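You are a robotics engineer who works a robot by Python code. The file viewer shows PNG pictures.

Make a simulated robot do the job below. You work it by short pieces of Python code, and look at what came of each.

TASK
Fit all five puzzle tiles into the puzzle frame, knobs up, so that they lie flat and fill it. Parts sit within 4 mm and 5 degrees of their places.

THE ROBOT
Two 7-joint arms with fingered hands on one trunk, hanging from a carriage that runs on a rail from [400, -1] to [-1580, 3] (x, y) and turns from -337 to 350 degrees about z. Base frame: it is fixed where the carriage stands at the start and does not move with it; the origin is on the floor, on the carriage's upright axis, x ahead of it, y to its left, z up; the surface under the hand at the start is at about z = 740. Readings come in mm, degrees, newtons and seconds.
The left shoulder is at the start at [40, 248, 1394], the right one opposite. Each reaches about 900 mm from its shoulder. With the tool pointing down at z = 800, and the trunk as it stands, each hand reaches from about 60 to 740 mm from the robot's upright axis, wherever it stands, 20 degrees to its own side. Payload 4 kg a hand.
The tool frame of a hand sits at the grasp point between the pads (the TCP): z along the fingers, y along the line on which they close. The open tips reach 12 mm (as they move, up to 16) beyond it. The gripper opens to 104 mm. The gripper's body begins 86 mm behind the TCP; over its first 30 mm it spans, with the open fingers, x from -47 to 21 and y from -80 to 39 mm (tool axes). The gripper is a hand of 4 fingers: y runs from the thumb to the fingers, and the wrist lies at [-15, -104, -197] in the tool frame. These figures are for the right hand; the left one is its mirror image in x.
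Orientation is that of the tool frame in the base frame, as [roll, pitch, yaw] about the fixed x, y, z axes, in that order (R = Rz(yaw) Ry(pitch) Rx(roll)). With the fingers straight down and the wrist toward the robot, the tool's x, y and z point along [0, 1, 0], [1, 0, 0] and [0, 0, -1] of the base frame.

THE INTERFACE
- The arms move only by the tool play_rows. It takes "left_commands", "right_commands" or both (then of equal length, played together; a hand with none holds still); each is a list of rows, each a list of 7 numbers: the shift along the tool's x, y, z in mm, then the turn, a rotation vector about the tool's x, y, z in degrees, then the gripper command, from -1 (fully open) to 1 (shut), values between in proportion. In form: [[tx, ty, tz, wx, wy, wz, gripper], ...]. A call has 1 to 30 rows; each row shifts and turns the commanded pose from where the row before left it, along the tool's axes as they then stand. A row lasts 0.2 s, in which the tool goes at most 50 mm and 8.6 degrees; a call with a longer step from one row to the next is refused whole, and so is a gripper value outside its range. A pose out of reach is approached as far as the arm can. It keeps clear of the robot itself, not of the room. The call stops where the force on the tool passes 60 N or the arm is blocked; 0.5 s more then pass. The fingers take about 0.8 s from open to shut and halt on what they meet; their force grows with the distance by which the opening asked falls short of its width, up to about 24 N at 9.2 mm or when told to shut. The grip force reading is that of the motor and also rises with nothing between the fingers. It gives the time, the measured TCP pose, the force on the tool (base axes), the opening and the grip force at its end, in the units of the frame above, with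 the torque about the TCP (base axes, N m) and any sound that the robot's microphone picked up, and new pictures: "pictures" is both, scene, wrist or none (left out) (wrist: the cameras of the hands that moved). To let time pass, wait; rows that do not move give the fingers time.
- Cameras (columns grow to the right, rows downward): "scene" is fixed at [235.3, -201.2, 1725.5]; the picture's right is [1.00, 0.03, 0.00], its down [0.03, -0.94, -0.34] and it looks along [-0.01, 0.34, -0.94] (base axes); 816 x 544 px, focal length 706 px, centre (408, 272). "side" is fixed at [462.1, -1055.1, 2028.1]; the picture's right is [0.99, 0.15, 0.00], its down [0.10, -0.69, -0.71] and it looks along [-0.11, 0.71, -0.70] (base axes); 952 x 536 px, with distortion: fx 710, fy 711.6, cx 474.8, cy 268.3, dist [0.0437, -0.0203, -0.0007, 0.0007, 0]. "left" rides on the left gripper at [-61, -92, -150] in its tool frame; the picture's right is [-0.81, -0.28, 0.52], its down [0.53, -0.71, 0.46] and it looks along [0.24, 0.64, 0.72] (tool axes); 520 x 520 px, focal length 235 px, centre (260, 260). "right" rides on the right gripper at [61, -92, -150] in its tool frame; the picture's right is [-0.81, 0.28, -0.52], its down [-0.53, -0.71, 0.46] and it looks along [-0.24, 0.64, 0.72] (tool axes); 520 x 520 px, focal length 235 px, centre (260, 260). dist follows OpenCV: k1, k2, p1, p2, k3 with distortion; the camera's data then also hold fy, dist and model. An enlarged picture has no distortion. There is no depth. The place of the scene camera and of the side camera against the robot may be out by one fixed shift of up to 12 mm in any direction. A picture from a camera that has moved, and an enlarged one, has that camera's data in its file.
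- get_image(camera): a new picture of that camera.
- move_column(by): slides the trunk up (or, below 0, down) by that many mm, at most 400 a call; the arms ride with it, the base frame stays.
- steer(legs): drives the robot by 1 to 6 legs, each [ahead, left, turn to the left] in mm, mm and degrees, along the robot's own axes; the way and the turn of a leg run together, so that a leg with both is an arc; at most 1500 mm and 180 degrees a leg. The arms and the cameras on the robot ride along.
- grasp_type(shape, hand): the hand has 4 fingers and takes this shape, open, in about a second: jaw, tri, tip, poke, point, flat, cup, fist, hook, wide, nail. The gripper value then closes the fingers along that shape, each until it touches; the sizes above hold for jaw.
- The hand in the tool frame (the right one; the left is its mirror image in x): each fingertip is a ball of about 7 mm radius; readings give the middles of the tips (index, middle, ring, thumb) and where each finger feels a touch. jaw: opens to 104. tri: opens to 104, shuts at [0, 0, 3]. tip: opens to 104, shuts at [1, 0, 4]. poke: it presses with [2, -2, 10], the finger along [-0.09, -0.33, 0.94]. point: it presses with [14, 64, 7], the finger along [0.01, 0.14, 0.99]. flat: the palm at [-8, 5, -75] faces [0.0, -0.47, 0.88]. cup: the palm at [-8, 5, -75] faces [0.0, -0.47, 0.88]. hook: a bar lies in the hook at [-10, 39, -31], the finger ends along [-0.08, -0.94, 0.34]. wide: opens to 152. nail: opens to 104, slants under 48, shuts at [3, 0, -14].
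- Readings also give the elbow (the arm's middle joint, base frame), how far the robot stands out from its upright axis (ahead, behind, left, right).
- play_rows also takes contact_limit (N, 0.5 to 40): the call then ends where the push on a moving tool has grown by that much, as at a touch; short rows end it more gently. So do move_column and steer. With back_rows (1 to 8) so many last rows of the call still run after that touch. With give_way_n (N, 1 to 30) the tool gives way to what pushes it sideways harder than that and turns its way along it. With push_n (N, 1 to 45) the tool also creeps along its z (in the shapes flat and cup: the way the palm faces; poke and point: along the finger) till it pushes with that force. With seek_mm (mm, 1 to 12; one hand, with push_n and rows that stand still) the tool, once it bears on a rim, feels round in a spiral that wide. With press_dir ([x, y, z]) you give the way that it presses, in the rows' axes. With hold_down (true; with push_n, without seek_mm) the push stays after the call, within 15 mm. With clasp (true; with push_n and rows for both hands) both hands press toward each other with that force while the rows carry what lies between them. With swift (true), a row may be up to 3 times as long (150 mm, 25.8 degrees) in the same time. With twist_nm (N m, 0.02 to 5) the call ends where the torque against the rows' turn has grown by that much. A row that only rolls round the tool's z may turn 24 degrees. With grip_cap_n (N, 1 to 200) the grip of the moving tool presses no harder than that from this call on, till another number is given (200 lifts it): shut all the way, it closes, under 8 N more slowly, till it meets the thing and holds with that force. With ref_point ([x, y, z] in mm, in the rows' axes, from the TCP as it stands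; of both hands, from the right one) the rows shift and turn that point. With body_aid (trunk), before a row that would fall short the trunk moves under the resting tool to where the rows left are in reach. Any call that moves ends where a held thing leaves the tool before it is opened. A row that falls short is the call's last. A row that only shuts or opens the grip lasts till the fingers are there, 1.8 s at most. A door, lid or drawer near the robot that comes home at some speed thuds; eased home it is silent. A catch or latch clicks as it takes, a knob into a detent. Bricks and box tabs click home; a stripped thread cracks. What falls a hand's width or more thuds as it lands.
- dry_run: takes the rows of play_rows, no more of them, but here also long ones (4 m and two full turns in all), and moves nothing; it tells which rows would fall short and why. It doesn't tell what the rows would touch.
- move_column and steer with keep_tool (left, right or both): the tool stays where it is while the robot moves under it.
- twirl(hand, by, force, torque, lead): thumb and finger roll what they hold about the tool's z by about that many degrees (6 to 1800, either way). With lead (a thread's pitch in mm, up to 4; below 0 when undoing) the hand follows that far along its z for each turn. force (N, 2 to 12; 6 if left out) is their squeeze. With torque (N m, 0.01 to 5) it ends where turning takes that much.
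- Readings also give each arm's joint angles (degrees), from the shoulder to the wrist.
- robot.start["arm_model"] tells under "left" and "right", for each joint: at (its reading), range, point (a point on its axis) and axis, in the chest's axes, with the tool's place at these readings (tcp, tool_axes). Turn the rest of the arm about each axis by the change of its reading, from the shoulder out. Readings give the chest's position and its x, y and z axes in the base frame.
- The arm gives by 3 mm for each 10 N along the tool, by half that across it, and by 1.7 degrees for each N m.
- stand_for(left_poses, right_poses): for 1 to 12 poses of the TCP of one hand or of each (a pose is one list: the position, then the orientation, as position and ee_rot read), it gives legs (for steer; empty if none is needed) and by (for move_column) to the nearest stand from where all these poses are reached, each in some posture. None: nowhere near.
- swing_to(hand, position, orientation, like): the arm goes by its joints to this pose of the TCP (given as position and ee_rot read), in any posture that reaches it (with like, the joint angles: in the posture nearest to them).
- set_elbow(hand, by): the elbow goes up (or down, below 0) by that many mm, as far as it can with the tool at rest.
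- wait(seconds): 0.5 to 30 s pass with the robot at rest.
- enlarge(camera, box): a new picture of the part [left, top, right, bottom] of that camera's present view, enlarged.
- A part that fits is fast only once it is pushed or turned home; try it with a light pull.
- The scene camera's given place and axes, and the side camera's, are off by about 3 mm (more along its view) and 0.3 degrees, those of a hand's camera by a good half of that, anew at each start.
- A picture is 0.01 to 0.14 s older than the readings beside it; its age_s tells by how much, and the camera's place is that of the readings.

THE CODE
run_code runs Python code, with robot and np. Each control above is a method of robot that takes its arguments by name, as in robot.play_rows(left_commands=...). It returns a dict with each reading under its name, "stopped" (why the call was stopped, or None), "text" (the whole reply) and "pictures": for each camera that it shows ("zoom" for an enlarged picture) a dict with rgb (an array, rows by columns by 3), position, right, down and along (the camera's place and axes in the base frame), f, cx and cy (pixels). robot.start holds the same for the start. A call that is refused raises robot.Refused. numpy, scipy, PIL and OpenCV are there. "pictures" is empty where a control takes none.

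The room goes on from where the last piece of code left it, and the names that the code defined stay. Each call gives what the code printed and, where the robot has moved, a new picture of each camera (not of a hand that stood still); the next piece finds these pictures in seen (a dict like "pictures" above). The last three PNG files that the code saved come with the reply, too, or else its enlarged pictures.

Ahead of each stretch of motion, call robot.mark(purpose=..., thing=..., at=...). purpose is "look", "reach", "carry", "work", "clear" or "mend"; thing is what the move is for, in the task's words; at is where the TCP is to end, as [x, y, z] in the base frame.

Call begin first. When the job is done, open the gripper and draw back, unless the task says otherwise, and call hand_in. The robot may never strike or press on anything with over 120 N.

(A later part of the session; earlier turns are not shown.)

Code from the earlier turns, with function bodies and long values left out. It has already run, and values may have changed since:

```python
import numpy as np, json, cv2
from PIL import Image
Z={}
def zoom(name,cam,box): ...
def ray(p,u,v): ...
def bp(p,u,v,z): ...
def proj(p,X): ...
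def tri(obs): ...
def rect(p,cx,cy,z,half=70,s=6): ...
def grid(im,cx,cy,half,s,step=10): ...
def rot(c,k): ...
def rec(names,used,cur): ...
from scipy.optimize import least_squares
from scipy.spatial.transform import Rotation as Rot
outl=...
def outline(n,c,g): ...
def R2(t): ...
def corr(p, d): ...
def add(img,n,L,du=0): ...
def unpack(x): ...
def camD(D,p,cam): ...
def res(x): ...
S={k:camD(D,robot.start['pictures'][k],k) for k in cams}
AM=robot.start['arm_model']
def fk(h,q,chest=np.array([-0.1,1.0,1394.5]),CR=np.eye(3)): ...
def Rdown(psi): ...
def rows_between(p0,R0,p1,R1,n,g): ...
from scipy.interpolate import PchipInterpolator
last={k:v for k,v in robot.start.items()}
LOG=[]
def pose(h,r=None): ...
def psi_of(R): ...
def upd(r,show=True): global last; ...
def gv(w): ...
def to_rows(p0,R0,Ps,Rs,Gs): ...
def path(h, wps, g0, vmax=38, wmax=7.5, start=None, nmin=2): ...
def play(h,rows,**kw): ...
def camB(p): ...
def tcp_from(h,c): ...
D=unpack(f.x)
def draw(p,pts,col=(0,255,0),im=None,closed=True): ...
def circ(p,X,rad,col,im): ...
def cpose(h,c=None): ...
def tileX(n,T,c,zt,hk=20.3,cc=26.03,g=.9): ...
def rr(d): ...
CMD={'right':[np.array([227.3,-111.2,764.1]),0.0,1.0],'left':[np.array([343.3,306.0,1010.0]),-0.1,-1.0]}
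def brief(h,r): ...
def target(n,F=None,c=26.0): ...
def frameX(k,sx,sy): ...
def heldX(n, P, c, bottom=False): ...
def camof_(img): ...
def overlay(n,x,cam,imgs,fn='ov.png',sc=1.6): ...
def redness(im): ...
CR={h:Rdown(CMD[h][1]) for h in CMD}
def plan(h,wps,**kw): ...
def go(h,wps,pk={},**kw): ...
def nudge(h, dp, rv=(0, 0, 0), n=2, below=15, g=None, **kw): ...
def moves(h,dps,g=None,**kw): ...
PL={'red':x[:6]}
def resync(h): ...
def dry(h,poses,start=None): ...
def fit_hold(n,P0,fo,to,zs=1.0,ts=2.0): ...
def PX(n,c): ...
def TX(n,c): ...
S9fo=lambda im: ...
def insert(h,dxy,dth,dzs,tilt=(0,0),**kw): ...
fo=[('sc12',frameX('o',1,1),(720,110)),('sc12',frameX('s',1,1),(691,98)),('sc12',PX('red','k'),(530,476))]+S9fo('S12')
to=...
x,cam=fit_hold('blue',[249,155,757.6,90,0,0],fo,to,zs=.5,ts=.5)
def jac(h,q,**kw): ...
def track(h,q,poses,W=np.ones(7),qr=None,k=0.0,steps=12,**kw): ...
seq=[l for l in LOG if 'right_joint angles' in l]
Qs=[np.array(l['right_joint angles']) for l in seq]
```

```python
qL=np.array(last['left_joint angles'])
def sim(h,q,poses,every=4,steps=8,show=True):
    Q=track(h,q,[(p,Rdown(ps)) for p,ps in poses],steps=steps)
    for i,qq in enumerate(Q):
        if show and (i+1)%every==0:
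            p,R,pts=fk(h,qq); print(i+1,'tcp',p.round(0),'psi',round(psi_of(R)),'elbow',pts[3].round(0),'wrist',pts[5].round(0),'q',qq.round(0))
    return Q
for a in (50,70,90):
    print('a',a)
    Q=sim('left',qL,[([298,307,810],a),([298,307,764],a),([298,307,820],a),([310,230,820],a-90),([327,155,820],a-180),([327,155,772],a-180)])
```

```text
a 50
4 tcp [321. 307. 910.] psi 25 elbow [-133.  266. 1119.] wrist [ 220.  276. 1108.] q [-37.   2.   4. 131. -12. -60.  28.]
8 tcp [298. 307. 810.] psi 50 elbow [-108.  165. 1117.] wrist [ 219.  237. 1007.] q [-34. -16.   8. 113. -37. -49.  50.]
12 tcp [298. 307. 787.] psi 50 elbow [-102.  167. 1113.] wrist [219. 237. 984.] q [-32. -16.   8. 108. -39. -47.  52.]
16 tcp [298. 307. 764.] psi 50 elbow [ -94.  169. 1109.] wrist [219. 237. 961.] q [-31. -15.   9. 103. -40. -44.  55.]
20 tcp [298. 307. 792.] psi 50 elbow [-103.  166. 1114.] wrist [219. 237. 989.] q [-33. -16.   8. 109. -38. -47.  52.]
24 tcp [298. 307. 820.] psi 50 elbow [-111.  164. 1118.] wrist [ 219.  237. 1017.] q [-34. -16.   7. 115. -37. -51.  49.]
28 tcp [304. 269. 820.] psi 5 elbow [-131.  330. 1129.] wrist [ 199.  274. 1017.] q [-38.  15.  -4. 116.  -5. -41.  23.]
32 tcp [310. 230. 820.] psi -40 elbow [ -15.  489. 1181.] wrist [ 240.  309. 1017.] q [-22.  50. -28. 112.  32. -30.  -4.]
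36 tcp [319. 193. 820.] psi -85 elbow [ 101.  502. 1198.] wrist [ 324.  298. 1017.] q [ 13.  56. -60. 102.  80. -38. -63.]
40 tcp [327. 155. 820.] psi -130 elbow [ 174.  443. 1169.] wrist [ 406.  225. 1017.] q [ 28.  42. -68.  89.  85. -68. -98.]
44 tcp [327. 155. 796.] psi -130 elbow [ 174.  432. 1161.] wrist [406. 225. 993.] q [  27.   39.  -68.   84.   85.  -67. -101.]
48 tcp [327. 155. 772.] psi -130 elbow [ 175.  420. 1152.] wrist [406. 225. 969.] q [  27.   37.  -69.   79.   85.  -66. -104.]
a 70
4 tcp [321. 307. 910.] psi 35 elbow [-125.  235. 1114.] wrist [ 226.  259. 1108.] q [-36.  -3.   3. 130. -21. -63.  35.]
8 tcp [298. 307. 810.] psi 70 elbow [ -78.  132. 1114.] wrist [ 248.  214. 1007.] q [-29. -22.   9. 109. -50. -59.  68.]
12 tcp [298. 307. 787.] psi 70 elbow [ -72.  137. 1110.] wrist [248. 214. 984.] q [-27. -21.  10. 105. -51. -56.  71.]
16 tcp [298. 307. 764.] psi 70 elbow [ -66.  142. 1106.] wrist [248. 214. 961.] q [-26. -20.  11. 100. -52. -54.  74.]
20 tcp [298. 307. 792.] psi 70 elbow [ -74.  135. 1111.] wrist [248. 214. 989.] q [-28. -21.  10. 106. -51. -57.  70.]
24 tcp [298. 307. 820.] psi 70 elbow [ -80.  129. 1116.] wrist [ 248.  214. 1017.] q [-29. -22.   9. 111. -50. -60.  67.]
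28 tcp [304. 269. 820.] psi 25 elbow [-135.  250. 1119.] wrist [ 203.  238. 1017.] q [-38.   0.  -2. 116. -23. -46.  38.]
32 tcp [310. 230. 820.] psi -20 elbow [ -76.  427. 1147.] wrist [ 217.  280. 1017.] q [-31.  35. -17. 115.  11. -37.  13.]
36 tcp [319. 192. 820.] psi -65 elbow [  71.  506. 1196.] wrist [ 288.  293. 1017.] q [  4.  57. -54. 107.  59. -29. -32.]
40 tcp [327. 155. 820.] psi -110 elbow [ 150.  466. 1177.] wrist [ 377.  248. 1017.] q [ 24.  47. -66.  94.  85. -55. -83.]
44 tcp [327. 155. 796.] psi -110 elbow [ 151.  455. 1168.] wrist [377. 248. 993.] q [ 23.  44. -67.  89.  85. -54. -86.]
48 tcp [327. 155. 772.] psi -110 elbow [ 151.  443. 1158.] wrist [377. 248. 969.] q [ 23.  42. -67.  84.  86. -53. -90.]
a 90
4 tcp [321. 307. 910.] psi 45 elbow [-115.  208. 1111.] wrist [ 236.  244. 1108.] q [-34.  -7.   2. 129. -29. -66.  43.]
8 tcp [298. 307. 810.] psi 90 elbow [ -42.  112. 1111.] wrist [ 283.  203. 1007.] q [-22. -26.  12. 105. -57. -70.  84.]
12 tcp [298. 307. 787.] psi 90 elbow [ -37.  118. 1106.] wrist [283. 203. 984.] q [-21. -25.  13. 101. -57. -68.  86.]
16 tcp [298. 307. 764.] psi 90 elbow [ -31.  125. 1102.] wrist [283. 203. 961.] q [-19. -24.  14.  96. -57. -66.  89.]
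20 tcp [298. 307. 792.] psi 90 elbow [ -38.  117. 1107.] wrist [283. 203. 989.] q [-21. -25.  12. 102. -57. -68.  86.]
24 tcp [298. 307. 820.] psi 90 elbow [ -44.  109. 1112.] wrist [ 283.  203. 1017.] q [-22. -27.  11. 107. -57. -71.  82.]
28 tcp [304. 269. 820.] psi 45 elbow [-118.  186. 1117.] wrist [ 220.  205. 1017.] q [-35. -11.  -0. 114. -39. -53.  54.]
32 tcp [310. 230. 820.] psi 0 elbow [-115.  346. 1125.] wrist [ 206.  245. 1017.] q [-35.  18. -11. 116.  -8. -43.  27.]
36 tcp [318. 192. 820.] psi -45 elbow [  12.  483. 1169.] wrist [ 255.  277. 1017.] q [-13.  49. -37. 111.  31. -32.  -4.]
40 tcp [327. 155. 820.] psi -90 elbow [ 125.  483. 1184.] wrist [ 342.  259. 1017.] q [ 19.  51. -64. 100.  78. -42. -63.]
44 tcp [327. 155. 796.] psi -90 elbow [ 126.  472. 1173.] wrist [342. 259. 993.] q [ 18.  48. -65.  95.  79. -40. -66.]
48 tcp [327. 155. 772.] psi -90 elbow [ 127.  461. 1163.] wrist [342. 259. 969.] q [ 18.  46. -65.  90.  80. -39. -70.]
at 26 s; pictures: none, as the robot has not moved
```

```python
def ik_elbow(h,P,R,q0,ey):
    def rr(q):
        p,Q,pts=fk(h,q)
        return np.r_[p-P,3*np.degrees(Rot.from_matrix(Q@R.T).as_rotvec()),0.3*(pts[3][1]-ey)]
    lim=np.array(AM[h]['range'])
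    ff=least_squares(rr,np.clip(q0,lim[:,0]+1,lim[:,1]-1),bounds=(lim[:,0],lim[:,1]))
    return ff.x,np.abs(ff.fun[:6]).max()
def show(h,q):
    p,R,pts=fk(h,q); print('  tcp',p.round(0),'psi',round(psi_of(R)),'tilt',round(np.degrees(np.arccos(min(1,-R[2,2])))),'elbow',pts[3].round(0),'wrist',pts[5].round(0),'q',np.round(q,0))
def swing_sim(h,qa,qb,n=6):
    for a in np.linspace(0,1,n+1): show(h,qa+(qb-qa)*a)
for a in (70,90):
    print('black',a)
    qa,e=ik_elbow('left',np.array([298,307,825.]),Rdown(a),np.array([-25,0,-10,110,-50,-60,70.]),230)
    qb,e2=ik_elbow('left',np.array([327,155,825.]),Rdown(a-180),np.array([0,15,-35,90,70,-65,-90.]),320); print(e,e2)
    swing_sim('left',qa,qb)
for c in (30,45):
    print('green',c)
    qa,e=ik_elbow('left',np.array([563.6,74,825.]),Rdown(c),np.array([20,0,-40,60,-50,-60,70.]),230)
    qb,e2=ik_elbow('left',np.array([249,77,825.]),Rdown(c-139.5),np.array([0,15,-35,90,70,-65,-90.]),320); print(e,e2)
    swing_sim('left',qa,qb)
    print('rows'); sim('left',qa,[([406,75,825],c-70),([249,77,825],c-139.5),([249,77,772],c-139.5)])
for b in (0,20):
    print('yellow',b)
    qa,e=ik_elbow('left',np.array([494,296,825.]),Rdown(b),np.array([10,0,-10,90,0,-50,0.]),300); show('left',qa)
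    sim('left',qa,[([494,296,764],b),([494,296,825],b),([327,51,825],b-30),([327,51,772],b-30)])
```

```text
black 70
3.402741340936836e-13 1.1368683772161603e-13
  tcp [298. 307. 825.] psi 70 tilt 0 elbow [ -96.  230. 1099.] wrist [ 248.  214. 1022.] q [-30.  -3.  -4. 112. -41. -73.  80.]
  tcp [291. 267. 803.] psi 46 tilt 18 elbow [ -75.  245. 1090.] wrist [ 269.  215. 1019.] q [-26.  -0.  -5. 109. -26. -76.  51.]
  tcp [284. 236. 794.] psi 18 tilt 30 elbow [ -54.  260. 1083.] wrist [ 290.  218. 1017.] q [-22.   3.  -6. 107. -11. -79.  21.]
  tcp [283. 213. 795.] psi -18 tilt 34 elbow [ -32.  275. 1078.] wrist [ 312.  223. 1016.] q [-18.   5.  -8. 104.   4. -82.  -9.]
  tcp [291. 195. 800.] psi -54 tilt 30 elbow [  -9.  290. 1075.] wrist [ 333.  229. 1017.] q [-14.   8.  -9. 101.  19. -85. -39.]
  tcp [306. 177. 809.] psi -84 tilt 18 elbow [  13.  305. 1075.] wrist [ 355.  237. 1019.] q [-10.  11. -11.  98.  34. -88. -68.]
  tcp [327. 155. 825.] psi -110 tilt 0 elbow [  36.  320. 1076.] wrist [ 377.  248. 1022.] q [ -6.  14. -12.  95.  49. -91. -98.]
black 90
1.4779288903810084e-12 1.0459189070388675e-11
  tcp [298. 307. 825.] psi 90 tilt 0 elbow [ -63.  230. 1086.] wrist [ 283.  203. 1022.] q [-24.  -3.  -5. 108. -42. -88.  97.]
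  tcp [291. 266. 804.] psi 64 tilt 19 elbow [ -53.  245. 1082.] wrist [ 292.  210. 1021.] q [-22.  -0.  -6. 107. -27. -87.  66.]
  tcp [284. 234. 798.] psi 35 tilt 31 elbow [ -43.  260. 1080.] wrist [ 302.  218. 1020.] q [-20.   3.  -6. 106. -12. -85.  36.]
  tcp [281. 211. 799.] psi -2 tilt 36 elbow [ -33.  275. 1078.] wrist [ 312.  227. 1020.] q [-18.   5.  -7. 104.   3. -84.   6.]
  tcp [288. 194. 803.] psi -38 tilt 31 elbow [ -22.  290. 1077.] wrist [ 322.  237. 1020.] q [-17.   8.  -8. 103.  18. -83. -24.]
  tcp [304. 176. 811.] psi -66 tilt 18 elbow [ -12.  305. 1078.] wrist [ 332.  248. 1021.] q [-15.  11.  -8. 102.  33. -81. -54.]
  tcp [327. 155. 825.] psi -90 tilt 0 elbow [  -1.  320. 1079.] wrist [ 342.  259. 1022.] q [-13.  13.  -9. 101.  48. -80. -84.]
green 30
2.2737367544323206e-13 6.650143680686932e-13
  tcp [564.  74. 825.] psi 30 tilt 0 elbow [ 183.  230. 1102.] wrist [ 466.   35. 1022.] q [ 22.   0. -40.  64. -22. -69.  75.]
  tcp [492.  77. 797.] psi 12 tilt 15 elbow [ 152.  245. 1088.] wrist [ 440.   56. 1013.] q [ 16.   3. -37.  71. -11. -71.  48.]
  tcp [426.  81. 784.] psi -10 tilt 25 elbow [ 119.  260. 1078.] wrist [ 413.   78. 1007.] q [ 10.   5. -35.  78.   0. -73.  21.]
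  tcp [369.  85. 782.] psi -38 tilt 29 elbow [  85.  275. 1073.] wrist [ 385.  102. 1005.] q [  3.   7. -32.  85.  11. -76.  -6.]
  tcp [321.  87. 789.] psi -65 tilt 25 elbow [  51.  290. 1071.] wrist [ 356.  126. 1006.] q [ -3.  10. -29.  92.  22. -78. -33.]
  tcp [282.  85. 803.] psi -88 tilt 15 elbow [  17.  305. 1074.] wrist [ 327.  149. 1012.] q [ -9.  12. -26.  98.  33. -80. -60.]
  tcp [249.  77. 825.] psi -110 tilt 0 elbow [ -16.  320. 1081.] wrist [ 298.  170. 1022.] q [-15.  15. -23. 105.  44. -82. -88.]
rows
4 tcp [485.  75. 825.] psi -5 elbow [ 125.  330. 1090.] wrist [ 382.   99. 1022.] q [ 12.  18. -47.  88.  -6. -56.  49.]
8 tcp [406.  75. 825.] psi -40 elbow [ 125.  416. 1128.] wrist [ 336.  154. 1022.] q [ 14.  35. -60.  99.  18. -41.  21.]
12 tcp [327.  76. 825.] psi -75 elbow [ 164.  459. 1178.] wrist [ 315.  181. 1022.] q [ 29.  45. -80. 103.  50. -32. -17.]
16 tcp [249.  77. 825.] psi -109 elbow [ 195.  458. 1199.] wrist [ 298.  170. 1022.] q [ 39.  45. -95. 105.  75. -38. -59.]
20 tcp [249.  77. 799.] psi -109 elbow [ 195.  448. 1188.] wrist [298. 170. 996.] q [ 38.  43. -96. 100.  77. -36. -62.]
24 tcp [249.  77. 772.] psi -109 elbow [ 194.  436. 1176.] wrist [298. 170. 969.] q [ 36.  40. -96.  95.  79. -34. -67.]
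green 45
1.7053025658242404e-13 3.410605131648481e-13
  tcp [564.  74. 825.] psi 45 tilt 0 elbow [ 223.  230. 1125.] wrist [ 479.   11. 1022.] q [ 31.   1. -53.  57. -12. -79.  96.]
  tcp [479.  57. 790.] psi 25 tilt 18 elbow [ 182.  245. 1102.] wrist [ 444.   27. 1009.] q [ 22.   3. -48.  66.  -3. -78.  67.]
  tcp [406.  49. 777.] psi 0 tilt 29 elbow [ 139.  260. 1084.] wrist [ 410.   50. 1001.] q [ 14.   5. -42.  74.   6. -77.  38.]
  tcp [347.  50. 778.] psi -29 tilt 32 elbow [  93.  275. 1074.] wrist [377.  78. 998.] q [  5.   8. -37.  83.  15. -76.   9.]
  tcp [302.  57. 787.] psi -56 tilt 27 elbow [  47.  290. 1071.] wrist [ 342.  111. 1000.] q [ -3.  10. -32.  92.  24. -75. -20.]
  tcp [270.  67. 802.] psi -76 tilt 16 elbow [   0.  305. 1076.] wrist [ 307.  146. 1008.] q [-12.  12. -26. 100.  33. -74. -49.]
  tcp [249.  77. 825.] psi -95 tilt 0 elbow [ -45.  320. 1088.] wrist [ 272.  180. 1022.] q [-21.  15. -21. 109.  42. -74. -77.]
rows
4 tcp [485.  75. 825.] psi 10 elbow [ 167.  340. 1108.] wrist [ 379.   71. 1022.] q [ 21.  21. -62.  87.  -7. -67.  75.]
8 tcp [406.  75. 825.] psi -25 elbow [ 151.  420. 1140.] wrist [ 318.  133. 1022.] q [ 22.  37. -72. 101.   3. -48.  53.]
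12 tcp [327.  76. 825.] psi -60 elbow [ 175.  463. 1189.] wrist [ 288.  174. 1022.] q [ 33.  46. -90. 107.  23. -30.  23.]
16 tcp [249.  77. 825.] psi -95 elbow [ 247.  452. 1246.] wrist [ 272.  180. 1022.] q [  58.   43. -121.  109.   52.  -18.  -15.]
20 tcp [249.  77. 799.] psi -94 elbow [ 249.  440. 1233.] wrist [272. 180. 996.] q [  56.   40. -122.  104.   53.  -15.  -16.]
24 tcp [249.  77. 772.] psi -94 elbow [ 252.  426. 1222.] wrist [272. 180. 969.] q [  54.   37. -123.   98.   54.  -11.  -17.]
yellow 0
  tcp [494. 296. 825.] psi 0 tilt 0 elbow [  41.  300. 1073.] wrist [ 390.  311. 1022.] q [ -5.   9.   1.  92.  10. -50.  -1.]
4 tcp [494. 296. 795.] psi 0 elbow [  46.  298. 1072.] wrist [390. 311. 992.] q [ -4.   8.   1.  86.  10. -45.  -2.]
8 tcp [494. 296. 764.] psi 0 elbow [  55.  296. 1072.] wrist [390. 311. 961.] q [ -3.   8.   0.  79.  10. -40.  -3.]
12 tcp [494. 296. 795.] psi 0 elbow [  46.  298. 1072.] wrist [390. 311. 992.] q [ -4.   8.   1.  86.  10. -45.  -2.]
16 tcp [494. 296. 825.] psi 0 elbow [  41.  300. 1073.] wrist [ 390.  311. 1022.] q [ -5.   9.   1.  92.  10. -50.  -1.]
20 tcp [410. 173. 825.] psi -15 elbow [ -29.  278. 1077.] wrist [ 314.  215. 1022.] q [-18.   6.  -9. 104.   6. -49.  -6.]
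24 tcp [327.  51. 825.] psi -30 elbow [ -74.  254. 1089.] wrist [ 244.  116. 1022.] q [-25.   3. -23. 109.  -1. -47. -10.]
28 tcp [327.  51. 799.] psi -30 elbow [ -68.  254. 1087.] wrist [244. 116. 996.] q [-24.   3. -23. 103.  -1. -43. -10.]
32 tcp [327.  51. 772.] psi -30 elbow [ -60.  252. 1084.] wrist [244. 116. 969.] q [-23.   3. -23.  98.  -0. -39. -10.]
yellow 20
  tcp [494. 296. 825.] psi 20 tilt 0 elbow [  42.  300. 1073.] wrist [ 391.  274. 1022.] q [ -5.   9.  -5.  93.  -9. -54.  31.]
4 tcp [494. 296. 795.] psi 20 elbow [  48.  296. 1072.] wrist [391. 274. 992.] q [ -4.   9.  -5.  87. -11. -49.  33.]
8 tcp [494. 296. 764.] psi 20 elbow [  56.  292. 1072.] wrist [391. 274. 961.] q [ -3.   8.  -5.  80. -12. -44.  34.]
12 tcp [494. 296. 795.] psi 20 elbow [  48.  296. 1072.] wrist [391. 274. 992.] q [ -4.   9.  -5.  87. -11. -49.  33.]
16 tcp [494. 296. 825.] psi 20 elbow [  42.  300. 1073.] wrist [ 391.  274. 1022.] q [ -5.   9.  -5.  93.  -9. -54.  32.]
20 tcp [410. 173. 825.] psi 5 elbow [ -28.  281. 1077.] wrist [ 305.  179. 1022.] q [-17.   7. -16. 105. -15. -52.  28.]
24 tcp [327.  51. 825.] psi -10 elbow [ -73.  258. 1089.] wrist [ 227.   84. 1022.] q [-25.   4. -29. 108. -24. -50.  26.]
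28 tcp [327.  51. 799.] psi -10 elbow [ -68.  255. 1087.] wrist [227.  84. 996.] q [-24.   4. -29. 103. -25. -46.  27.]
32 tcp [327.  51. 772.] psi -10 elbow [ -62.  251. 1085.] wrist [227.  84. 969.] q [-23.   3. -28.  97. -26. -42.  29.]
at 26 s; pictures: none, as the robot has not moved
```

```python
r=moves('right',[[-0.8,0.6,-0.2]],contact_limit=4)
robot.mark(purpose='clear',thing='blue puzzle tile',at=[285,-170,880])
r=moves('right',[[0,0,0]],g=[gv(30)])
wps=[([246.5,152.5,802],77,gv(32)),([258,70,850],69,gv(40)),([285,-170,880],50,gv(50))]
rows=plan('right',wps,vmax=34); print(len(rows),robot.dry_run(right_commands=rows)['text'])
r=go('right',wps,dict(vmax=34))
zoom('sc13','scene',[394,222,530,312]);zoom('sc13b','scene',[394,270,530,360])
```

```text
stopped: None | t 26.6
  right_position [247.0, 151.8, 773.2]
  right_ee_rot [175.7, 1.4, 167.3]
  right_force [0.3, -0.9, -0.8]
  right_wrist_torque [-0.03, 0.01, -0.05]
  right_width 5.2
  right_finger_force 14.0
  right_shape tri
  right_fingertips [[8.9, 5.1, 4.4], [-10.3, 8.2, 3.4], [-24.9, -4.9, -65.1], [0.0, -12.1, 2.1]]
  right_touch [[5.0, 3.7, 4.3], [-5.9, 4.4, 3.5], None, [-1.2, -8.2, 3.2]]
  right_joint angles [14.9, 11.2, -78.7, 82.2, 19.9, -33.6, -5.6]
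  right_elbow [129.6, -281.4, 1082.9]
  right joints allow a turn about the tool's z of [50.0, -100.0]
  stands out [419.0, 166.0, 440.0, 352.0]
cmd [array([246.209, 153.775, 771.461]), np.float64(77.50868483685414), 1]
stopped: None | t 28.0
  right_position [246.1, 153.1, 774.9]
  right_ee_rot [175.6, 1.2, 167.4]
  right_force [-0.5, -0.3, 1.6]
  right_mean force [0.07, 0.04, 0.36]
  right_wrist_torque [-0.08, 0.06, 0.02]
  right_width 32.8
  right_finger_force 0.0
  right_shape tri
  right_fingertips [[9.3, 22.3, 4.0], [-9.8, 22.6, 3.7], [-24.9, -7.6, -55.6], [-0.6, -25.2, 3.2]]
  right_touch [None, None, None, [3.4, -29.0, 11.8]]
  right_joint angles [14.9, 11.2, -78.7, 82.4, 19.9, -33.8, -5.5]
  right_elbow [129.6, -281.4, 1082.9]
  right joints allow a turn about the tool's z of [50.0, -100.0]
  stands out [419.0, 166.0, 440.0, 352.0]
cmd [array([246.209, 153.775, 771.461]), np.float64(77.50868483685414), 0.42307692307692313]
12 every row is in reach
right fingertips at the last pose, as now bent (base frame): [[293.0, -148.0, 877.0], [307.0, -159.0, 877.0], [301.0, -192.0, 937.0], [269.0, -190.0, 878.0]]
stopped: None | t 30.9
  right_position [285.8, -170.8, 880.7]
  right_ee_rot [-179.7, -0.4, 139.7]
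  right_force [0.0, 0.1, -0.6]
  right_wrist_torque [0.01, 0.01, -0.01]
  right_width 49.0
  right_finger_force 0.0
  right_shape tri
  right_fingertips [[9.2, 32.3, 3.7], [-9.5, 31.7, 3.7], [-25.5, -6.7, -54.3], [0.0, -33.3, 3.4]]
  right_joint angles [0.0, 63.7, -55.6, 124.5, 22.4, -33.1, 17.3]
  right_elbow [60.1, -528.4, 1229.9]
  right joints allow a turn about the tool's z of [150.0, -250.0]
  stands out [419.0, 167.0, 440.0, 605.0]
sc13 (544, 816, 3) {'position': array([ 235.3, -201.2, 1725.5]), 'right': array([1.  , 0.03, 0.  ]), 'down': array([ 0.028, -0.94 , -0.34 ]), 'along': array([-0.01 ,  0.34 , -0.941]), 'f': 4232.9, 'cx': 84.0, 'cy': 302.0, 'age_s': 0.054}
sc13b (544, 816, 3) {'position': array([ 235.3, -201.2, 1725.5]), 'right': array([1.  , 0.03, 0.  ]), 'down': array([ 0.028, -0.94 , -0.34 ]), 'along': array([-0.01 ,  0.34 , -0.941]), 'f': 4232.9, 'cx': 84.0, 'cy': 14.0, 'age_s': 0.054}
at 31 s; pictures: scene, right, side, sc13.png, sc13b.png
```

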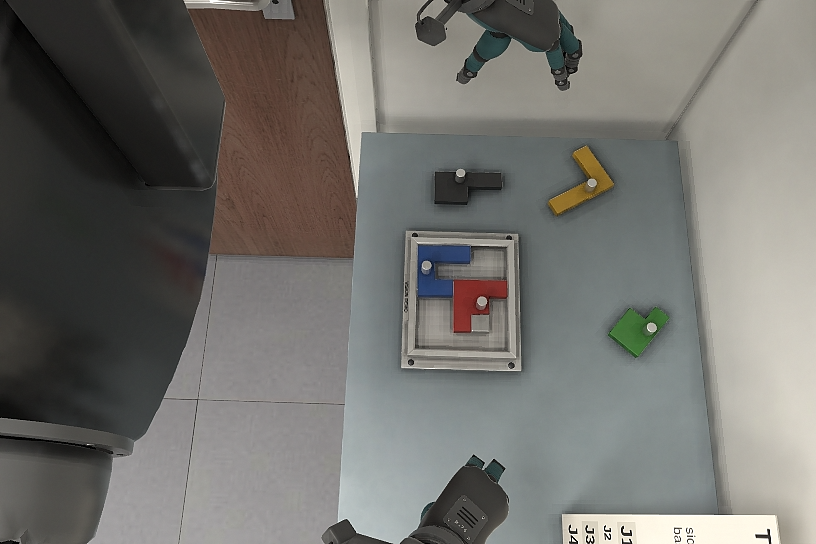

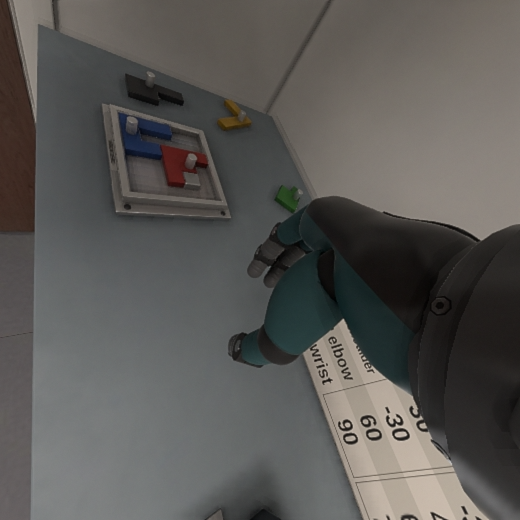

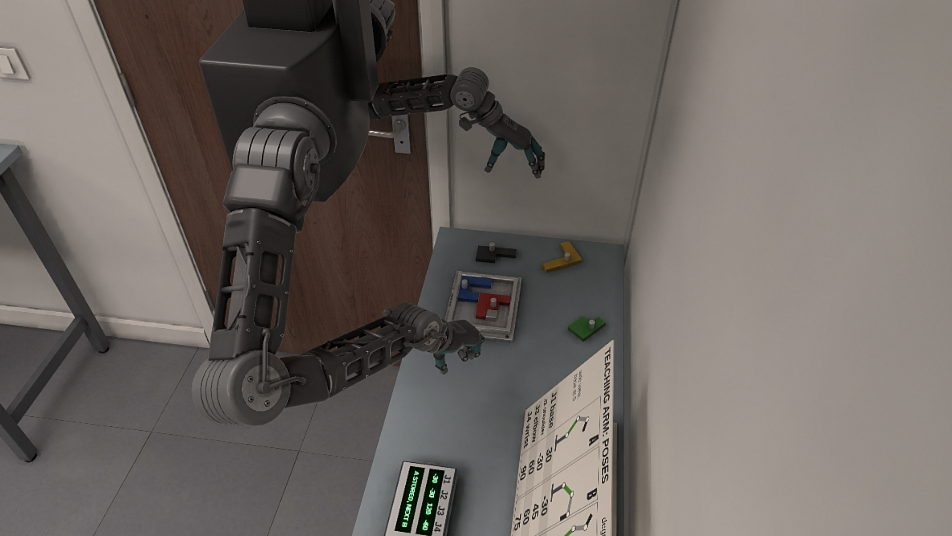

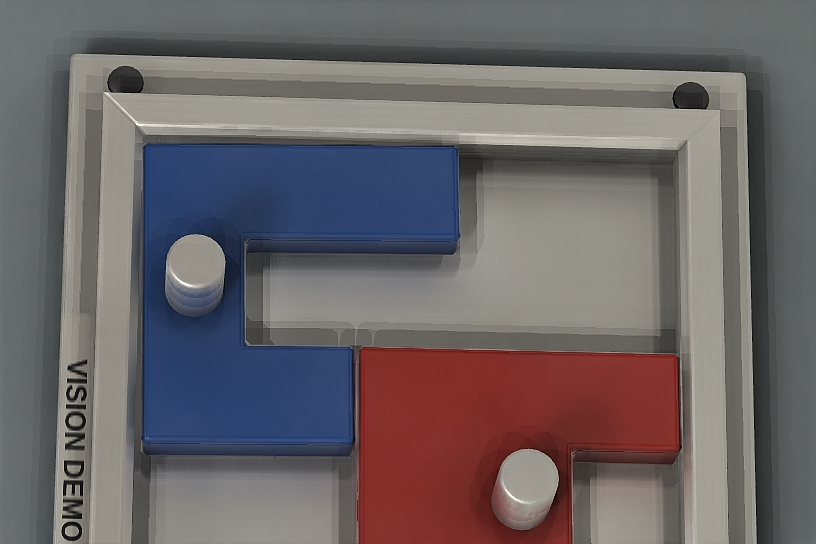

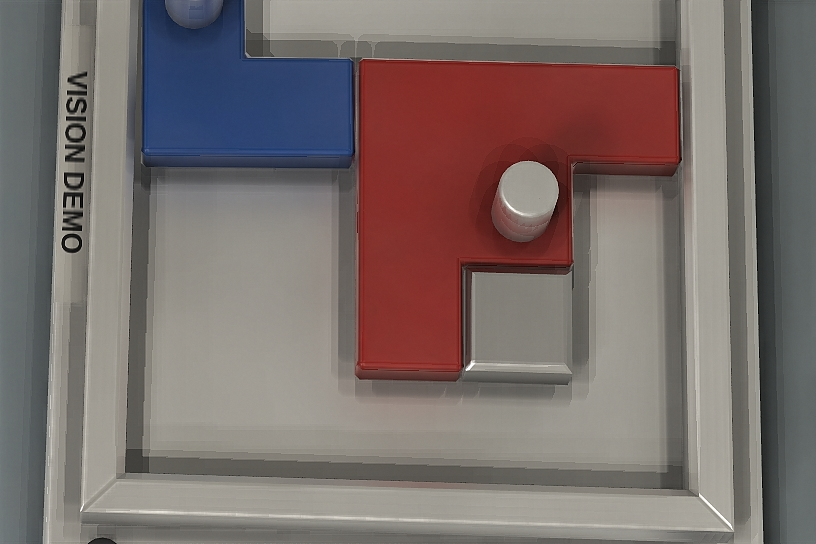

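```python
to=[('sc13',c,0,uv) for c,uv in {(3,3):(143,144),(3,0):(459,148),(2,0):(460,238),(2,2):(244,234),(1,2):(245,346),(1,1):(354,347),(0,1):(354,442),(0,3):(141,439),'k':(196,260)}.items()]
fo=[('sc13',frameX('o',1,1),(720,110)),('sc13',frameX('s',1,1),(691,98)),('sc13',frameX('o',-1,1),(104,92)),('sc13',frameX('s',-1,1),(125,81))]
x,cam=fit_hold('blue',[249,155,757.6,90,0,0],fo,to,zs=.2,ts=.1); PL['blue']=x[:6]
def rectgrid(img,z=757.6,half=80,s=7,cy=None):
    q=camD(D,Z[img],camof_(img)); cx=D['F'][0]; cy=cy or D['F'][1]
    im=rect(q,cx,cy,z,half,s)
    def px(P): return (int(round(((P[0]-cx+half)*s-.5)*16)),int(round(((cy+half-P[1])*s-.5)*16)))
    for i in range(6):
        for j in range(7):
            P=D['F'][:2]+R2(D['F'][2])@np.array([(i-2.5)*26,(j-3)*26])
            for d in([3,0],[0,3]): cv2.line(im,px(P-d),px(P+d),(255,255,0),1,cv2.LINE_AA,4)
    return im
Image.fromarray(np.hstack([rectgrid('sc13',cy=150,half=75),rectgrid('sc13b',cy=90,half=75)])).save('rect.png')
zoom('R13','right',[95,95,240,225])
# check of the elbow model on the last move
```

```text
tile [249.189 154.047 757.612  90.862  -0.009  -0.005] +- [0.19  0.223 0.2   0.224 0.099 0.099]
cam [ 0.    -0.    -0.     0.    -0.    -0.     0.044  0.053  0.     0.   ]
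res [-1.3 -0.2  0.1 -0.2  0.5  0.1  0.6  0.5  1.8 -0.8 -0.8 -1.  -0.5  0.8  0.4  1.7 -0.4 -0.6 -0.8 -0.4 -0.3  0.1  1.2  0.3  0.2  0.3]
to go: dx,dy,dth [ 0.037  1.282 -1.025]
R13 (520, 520, 3) {'position': array([ 179.2, -202. , 1030.4]), 'right': array([ 0.802, -0.313,  0.508]), 'down': array([-0.059, -0.889, -0.455]), 'along': array([ 0.594,  0.335, -0.732]), 'f': 841.5, 'cx': 591.7, 'cy': 618.6, 'age_s': 0.018}
at 31 s; pictures: R13.png
```

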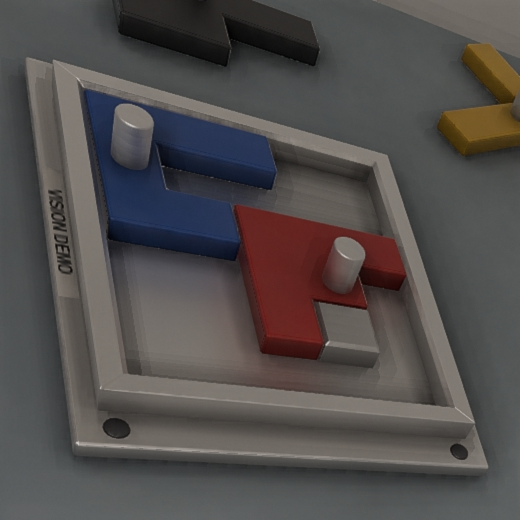

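View /workdir/runs/start0/rect.png

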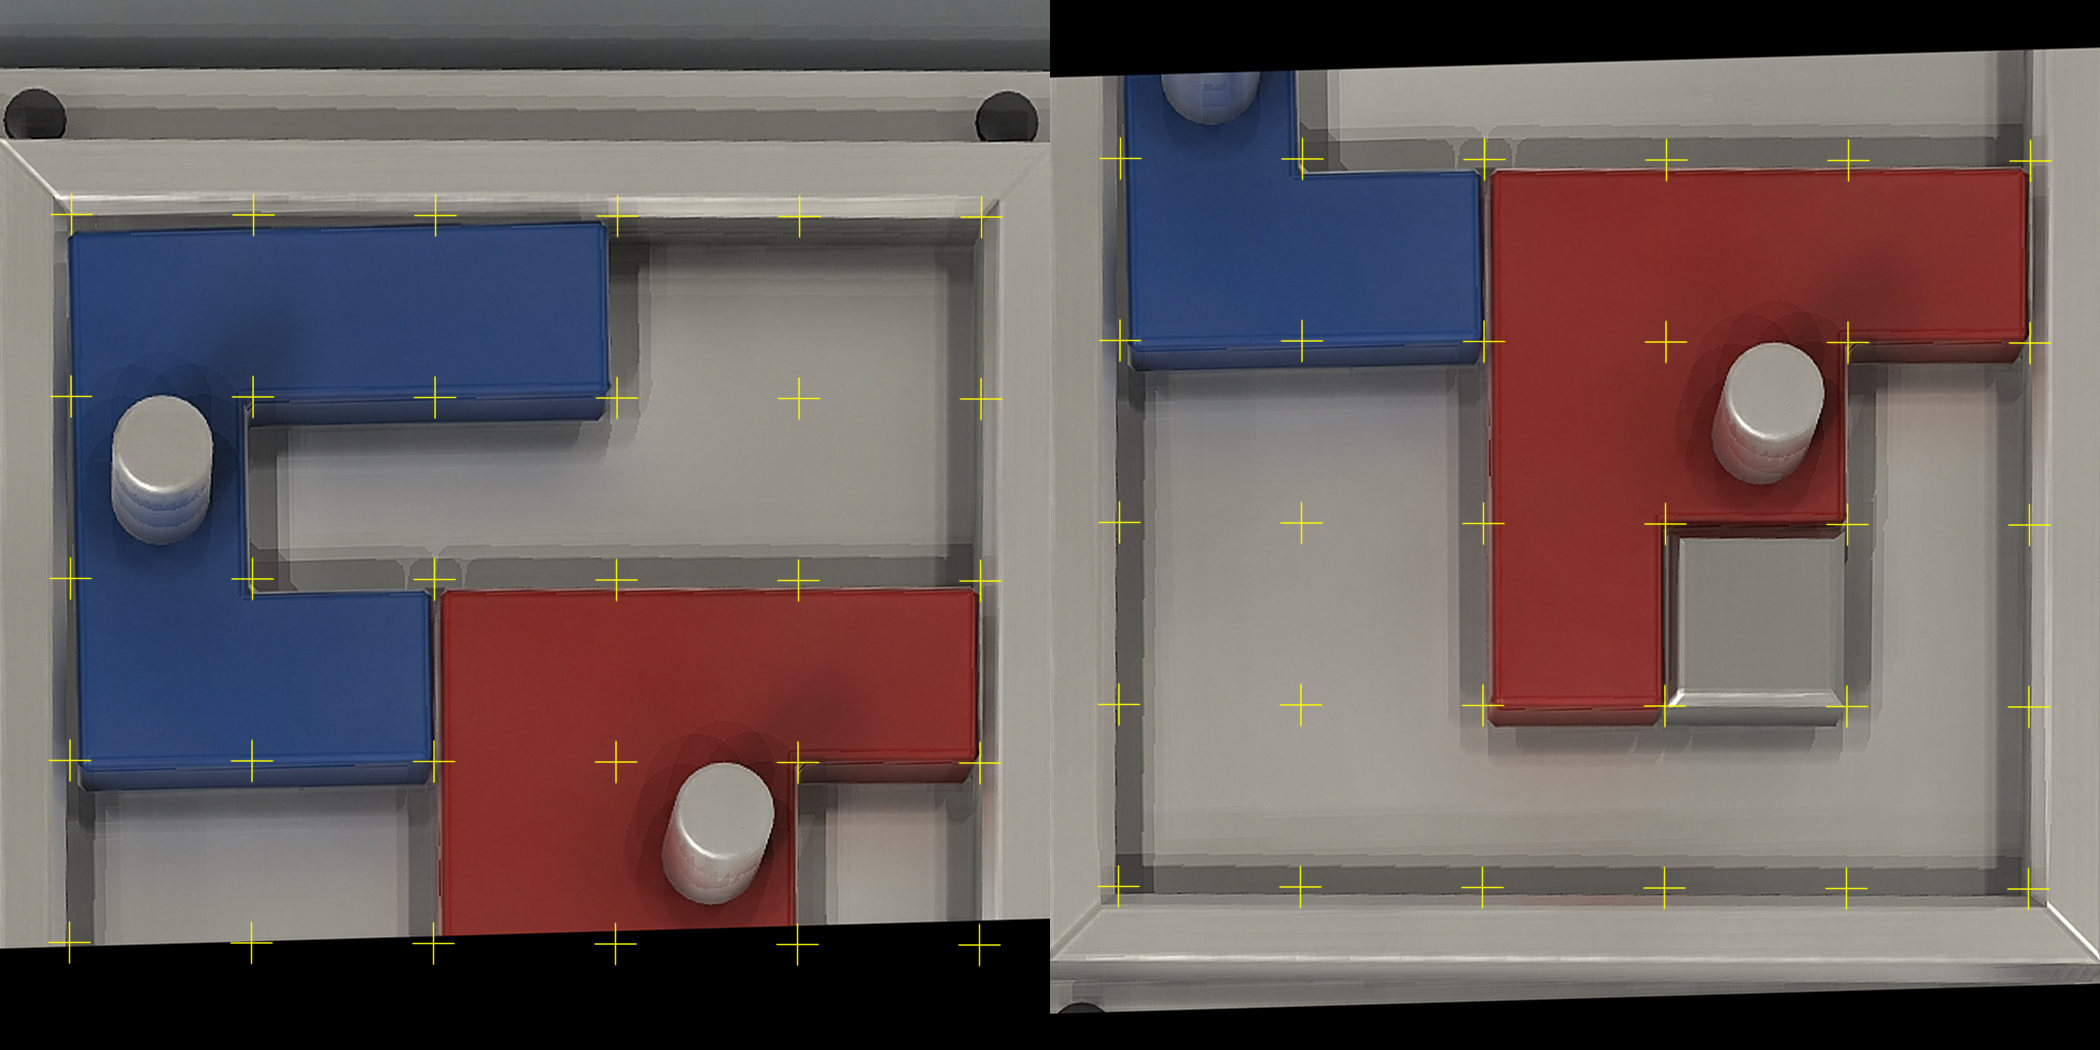

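```python
qs=camD(D,Z['sc_wall'],'scene'); qw=camD(D,Z['S_wall'],'side')
print('lever bend',tri([(qs,222,14),(qw,205,183)]))
for z in (1000,1010,1020,1030): print(z,bp(qs,100,12,z),bp(qw,160,179,z))
print('lever root', [bp(qw,221,156,z) for z in (1000,1010,1020,1030)])
# door frame: vertical edges seen from both cameras
def vint(a,b):
    d1=ray(*a)[:2];d2=ray(*b)[:2];o1=a[0]['position'][:2];o2=b[0]['position'][:2]
    t=np.linalg.solve(np.c_[d1,-d2],o2-o1); return o1+t[0]*d1
print('frame right edge',vint((qs,522,150),(qw,338,250)),'left edge',vint((qs,420,150),(qw,286,250)))
wall=vint((S['scene'],700,83),(S['left'],80,142)); print('corner',wall,vint((S['side'],650,130),(S['left'],80,142)))
def rows_to_poses(p,R,rows):
    out=[]
    for r in rows:
        p=p+R@np.array(r[:3]); R=R@Rot.from_rotvec(np.radians(r[3:6])).as_matrix(); out.append((p,R))
    return out
q0=np.array(LOG[-2]['right_joint angles']); p,R,_=fk('right',q0)
Q=track('right',q0,rows_to_poses(p,R,rows),steps=2); show('right',Q[-1]); show('right',np.array(last['right_joint angles']))
```

```text
lever bend (array([  35.467,  398.993, 1016.888]), [array([-2.3,  0.2]), array([1., 0.])])
1000 [ -24.734  413.073 1000.   ] [ -20.694  423.546 1000.   ]
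1010 [ -21.12   404.603 1010.   ] [ -15.992  409.125 1010.   ]
1020 [ -17.506  396.134 1020.   ] [ -11.291  394.704 1020.   ]
1030 [ -13.892  387.665 1030.   ] [  -6.589  380.283 1030.   ]
lever root [array([  32.462,  474.834, 1000.   ]), array([  36.645,  459.913, 1010.   ]), array([  40.828,  444.992, 1020.   ]), array([  45.011,  430.07 , 1030.   ])]
frame right edge [163.07  434.077] left edge [124.348 358.777]
corner [653.054 443.364] [655.322 444.479]
  tcp [ 285. -170.  883.] psi 50 tilt 0 elbow [  57. -528. 1230.] wrist [ 230. -260. 1080.] q [ -0.  64. -56. 125.  22. -33.  18.]
  tcp [ 285. -169.  880.] psi 50 tilt 1 elbow [  57. -527. 1228.] wrist [ 231. -259. 1078.] q [  0.  64. -56. 124.  22. -33.  17.]
at 31 s; pictures: none, as the robot has not moved
```

```python
import time
from scipy.optimize import minimize
CH=np.array([-0.1,1.0,1394.5])
def rodr(v):
    t=np.sqrt(v@v)
    if t<1e-12: return np.eye(3)
    k=v/t; K=np.array([[0,-k[2],k[1]],[k[2],0,-k[0]],[-k[1],k[0],0]]); return np.eye(3)+np.sin(t)*K+(1-np.cos(t))*K@K
def logr(R):
    w=np.array([R[2,1]-R[1,2],R[0,2]-R[2,0],R[1,0]-R[0,1]])/2; s=np.sqrt(w@w)
    return w if s<1e-9 else w/s*np.arctan2(s,(np.trace(R)-1)/2)
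MM={h:dict(P=np.array(AM[h]['point']),A=np.array([np.array(a)/np.linalg.norm(a) for a in AM[h]['axis']]),at=np.array(AM[h]['at']),tcp=np.array(AM[h]['tcp']),T=Rot.from_matrix(np.array(AM[h]['tool_axes']).T).as_matrix(),lim=np.array(AM[h]['range'])) for h in AM}
def fkj(h,q):
    m=MM[h]; R=np.eye(3); t=np.zeros(3); P=np.zeros((7,3));A=np.zeros((7,3))
    for i in range(7):
        P[i]=R@m['P'][i]+t; A[i]=R@m['A'][i]
        Ri=rodr(m['A'][i]*np.radians(q[i]-m['at'][i])); t=R@(m['P'][i]-Ri@m['P'][i])+t; R=R@Ri
    p=R@m['tcp']+t
    J=np.vstack([np.cross(A,p-P).T*np.pi/180,A.T])
    return p+CH,R@m['T'],J,P+CH
def track2(h,q,poses,sub=2):
    q=np.array(q,float); out=[];E=[];W=[]; p0,R0,J,pts=fkj(h,q); p,R=p0,R0
    for P,Q in poses:
        rv=logr(Q@R0.T)
        for s in range(1,sub+1):
            Pt=p0+(P-p0)*s/sub; Rt=rodr(rv*s/sub)@R0
            e=np.r_[Pt-p,np.degrees(logr(Rt@R.T))]
            q=q+J.T@np.linalg.solve(J@J.T+1e-3*np.eye(6),e); p,R,J,pts=fkj(h,q)
        out.append(q);E.append(pts[3]);W.append(pts[5]); p0,R0=P,Q
    return np.array(out),np.array(E),np.array(W)
def smooth(u): u=np.clip(u,0,1); return u*u*(3-2*u)
def lean_path(h,wps,par,n,start=None,g0=None,win=(0.0,1.0),ease=True):
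    # like path(), n rows, with a lean (about the tool's x,y) that rises and falls within win
    p0,R0=start or (CMD[h][0],CR[h]); ps0=psi_of(R0); g0=CMD[h][2] if g0 is None else g0
    K=np.array([[*p0,ps0,g0]]+[[*w[0],w[1],w[2]] for w in wps],float)
    d=np.array([w[3] for w in wps],float); s=np.r_[0,np.cumsum(d)]/d.sum(); F=PchipInterpolator(s,K,axis=0)
    w=np.ones(n)
    if ease: w[0]=w[-1]=.45; w[1]=w[-2]=.85
    t=np.cumsum(w)/w.sum(); V=F(t); tilt=logr(Rdown(ps0).T@R0); Rs=[]
    for v,a in zip(V,t):
        u=np.clip((a-win[0])/(win[1]-win[0]),0,1); b=np.sin(np.pi*u)**1.5 if 0<u<1 else 0; b2=b*np.cos(np.pi*u)
        Rs.append(Rdown(v[3])@rodr(tilt*(1-smooth(a*2))+np.radians([par[0]*b+par[2]*b2,par[1]*b+par[3]*b2,0])))
    return V[:,:3],Rs,np.clip(V[:,4],-1,1)
def clear_elbow(E,r=76):
    hx=np.clip(E[:,0],-100,45); dh=np.sqrt((E[:,0]-hx)**2+(E[:,1]-398)**2+(E[:,2]-1017)**2)-r-10
    dw=np.where(E[:,0]<30,450,434)-E[:,1]-r
    return np.minimum(dh,dw)
def report(h,q0,Ps,Rs,step=2):
    Q,E,W=track2(h,q0,list(zip(Ps,Rs)),3); c=clear_elbow(E)
    for i in list(range(0,len(Ps)-1,step))+[len(Ps)-1]:
        print(i+1,Ps[i].round(0),'psi',round(psi_of(Rs[i])),'tilt',round(np.degrees(np.arccos(min(1,-Rs[i][2,2])))),'elb',E[i].round(0),'clr',round(c[i]),'wr',W[i].round(0),Q[i].round(0))
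    return Q
def opt_lean(h,q0,wps,n,yend,ymin=228,cmin=28,skip=0,**kw):
    def rr(par):
        Ps,Rs,_=lean_path(h,wps,par,n,**kw); Q,E,W=track2(h,q0,list(zip(Ps,Rs)),1)
        return np.r_[par[:2]*.05,par[2:]*.1,(E[-1,1]-yend)*.3,np.maximum(0,ymin-E[:,1])*.5,np.maximum(0,cmin-clear_elbow(E)[skip:])*.5]
    return least_squares(rr,np.zeros(4),diff_step=None,x_scale=10).x
qL=np.array(last['left_joint angles']); CR['left']=pose('left')[1]
A0=75
wpsA=[([303,307,850],A0*.9,gv(42),4.5),([298,307,800],A0,gv(36),2),([298,307,765.5],A0,gv(32),2)]
t0=time.time(); par=opt_lean('left',qL,wpsA,14,238,skip=2,win=(0,.8)); print(par,time.time()-t0)
Ps,Rs,Gs=lean_path('left',wpsA,par,14,win=(0,.8)); QA=report('left',qL,Ps,Rs,1)
st=(Ps[-1],Rs[-1])
wpsB=[([298,306,800],A0-3,1,1.5),([315,235,850],A0-90,1,7),([327,157,815],A0-177,1,7),([327.3,154.2,791],A0-180,1,1.5)]
par2=opt_lean('left',QA[-1],wpsB,30,295,start=st,g0=1,win=(.06,.93)); print(par2)
Ps2,Rs2,Gs2=lean_path('left',wpsB,par2,30,start=st,g0=1,win=(.06,.93)); QB=report('left',QA[-1],Ps2,Rs2)
```

```text
[18.761 24.013 13.507 -4.883] 2.445542335510254
1 [339. 306. 997.] psi 7 tilt 2 elb [-101.  352. 1119.] clr 22 wr [ 240.  306. 1198.] [-33.  18.   7. 141.   9. -74.  16.]
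2 [332. 306. 974.] psi 19 tilt 9 elb [ -80.  323. 1101.] clr 26 wr [ 260.  278. 1184.] [-28.  13.   2. 137.  -4. -84.  24.]
3 [325. 307. 948.] psi 33 tilt 19 elb [ -45.  297. 1083.] clr 35 wr [ 296.  259. 1165.] [-21.   9.  -2. 130. -13. -96.  30.]
4 [318. 307. 923.] psi 46 tilt 27 elb [ -17.  277. 1075.] clr 48 wr [ 329.  251. 1140.] [ -16.    5.   -2.  121.  -19. -104.   36.]
5 [312. 307. 900.] psi 57 tilt 30 elb [  -3.  263. 1072.] clr 59 wr [ 347.  245. 1112.] [ -13.    3.   -2.  115.  -24. -107.   42.]
6 [308. 307. 878.] psi 64 tilt 30 elb [  -2.  253. 1071.] clr 69 wr [ 350.  235. 1085.] [ -13.    1.   -3.  110.  -29. -106.   49.]
7 [304. 307. 857.] psi 68 tilt 26 elb [ -12.  245. 1073.] clr 76 wr [ 340.  224. 1062.] [ -15.   -0.   -4.  108.  -33. -102.   57.]
8 [301. 307. 838.] psi 71 tilt 19 elb [ -31.  240. 1077.] clr 83 wr [ 319.  214. 1041.] [-18.  -1.  -5. 107. -37. -95.  66.]
9 [299. 307. 820.] psi 73 tilt 11 elb [ -53.  237. 1083.] clr 88 wr [ 293.  210. 1022.] [-22.  -2.  -5. 107. -39. -87.  76.]
10 [298. 307. 805.] psi 75 tilt 3 elb [ -73.  237. 1089.] clr 90 wr [ 268.  209. 1004.] [-26.  -2.  -5. 107. -41. -79.  85.]
11 [298. 307. 791.] psi 75 tilt 0 elb [ -80.  239. 1092.] clr 89 wr [256. 210. 988.] [-27.  -1.  -5. 105. -41. -74.  89.]
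12 [298. 307. 779.] psi 75 tilt 0 elb [ -76.  240. 1090.] clr 89 wr [256. 210. 976.] [-26.  -1.  -5. 102. -42. -73.  90.]
13 [298. 307. 770.] psi 75 tilt 0 elb [ -73.  240. 1089.] clr 88 wr [256. 210. 967.] [-26.  -1.  -5. 100. -42. -72.  91.]
14 [298. 307. 766.] psi 75 tilt 0 elb [ -72.  240. 1089.] clr 88 wr [256. 210. 963.] [-25.  -1.  -5.  99. -42. -71.  92.]
[ 83.068 -42.794  24.906  85.998]
1 [298. 307. 773.] psi 75 tilt 0 elb [ -74.  240. 1089.] clr 88 wr [256. 210. 970.] [-26.  -1.  -5. 101. -42. -72.  91.]
3 [298. 306. 798.] psi 72 tilt 2 elb [ -82.  245. 1092.] clr 84 wr [257. 217. 999.] [-27.  -0.  -5. 107. -38. -75.  85.]
5 [299. 302. 812.] psi 67 tilt 21 elb [ -54.  265. 1083.] clr 63 wr [ 295.  268. 1034.] [-22.   3.   1. 109. -16. -86.  65.]
7 [301. 293. 825.] psi 59 tilt 44 elb [   7.  289. 1073.] clr 36 wr [ 357.  320. 1040.] [ -11.    7.    6.  100.    4. -101.   45.]
9 [305. 280. 835.] psi 48 tilt 64 elb [  74.  304. 1075.] clr 28 wr [ 420.  343. 1017.] [   1.    9.    5.   84.   16. -113.   30.]
11 [308. 264. 843.] psi 13 tilt 79 elb [ 128.  306. 1086.] clr 52 wr [463. 344. 984.] [  10.   10.    2.   67.   22. -118.   17.]
13 [312. 249. 848.] psi -66 tilt 88 elb [ 169.  301. 1100.] clr 57 wr [487. 341. 953.] [  18.    9.    0.   52.   28. -119.    4.]
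15 [315. 235. 850.] psi -84 tilt 94 elb [ 209.  296. 1120.] clr 62 wr [497. 342. 922.] [  26.    8.    1.   34.   32. -118.   -9.]
17 [318. 221. 849.] psi -87 tilt 95 elb [ 222.  291. 1127.] clr 67 wr [496. 334. 910.] [  29.    7.    1.   28.   35. -118.  -20.]
19 [320. 205. 845.] psi -89 tilt 90 elb [ 254.  274. 1150.] clr 84 wr [510. 298. 908.] [  36.    5.   -2.   16.   33. -114.  -35.]
21 [323. 188. 840.] psi -90 tilt 74 elb [ 323.  240. 1234.] clr 118 wr [514. 251. 937.] [ 55.  -1.  -7. -18.  29. -93. -59.]
23 [325. 174. 832.] psi -93 tilt 49 elb [ 356.  218. 1320.] clr 140 wr [478. 219. 989.] [ 71.  -5.  -4. -46.  28. -65. -85.]
25 [326. 162. 824.] psi -98 tilt 21 elb [ 364.  265. 1367.] clr 93 wr [ 415.  225. 1020.] [  80.    2.    8.  -67.   30.  -38. -120.]
27 [327. 157. 814.] psi -102 tilt 1 elb [ 343.  360. 1347.] clr -2 wr [ 367.  253. 1012.] [  76.   18.   23.  -74.   29.  -26. -150.]
29 [327. 154. 796.] psi -105 tilt 0 elb [ 342.  354. 1330.] clr 4 wr [369. 251. 993.] [  73.   17.   23.  -70.   28.  -27. -152.]
30 [327. 154. 791.] psi -105 tilt 0 elb [ 341.  353. 1325.] clr 5 wr [369. 251. 988.] [  72.   16.   23.  -69.   28.  -28. -152.]
at 31 s; pictures: none, as the robot has not moved
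```

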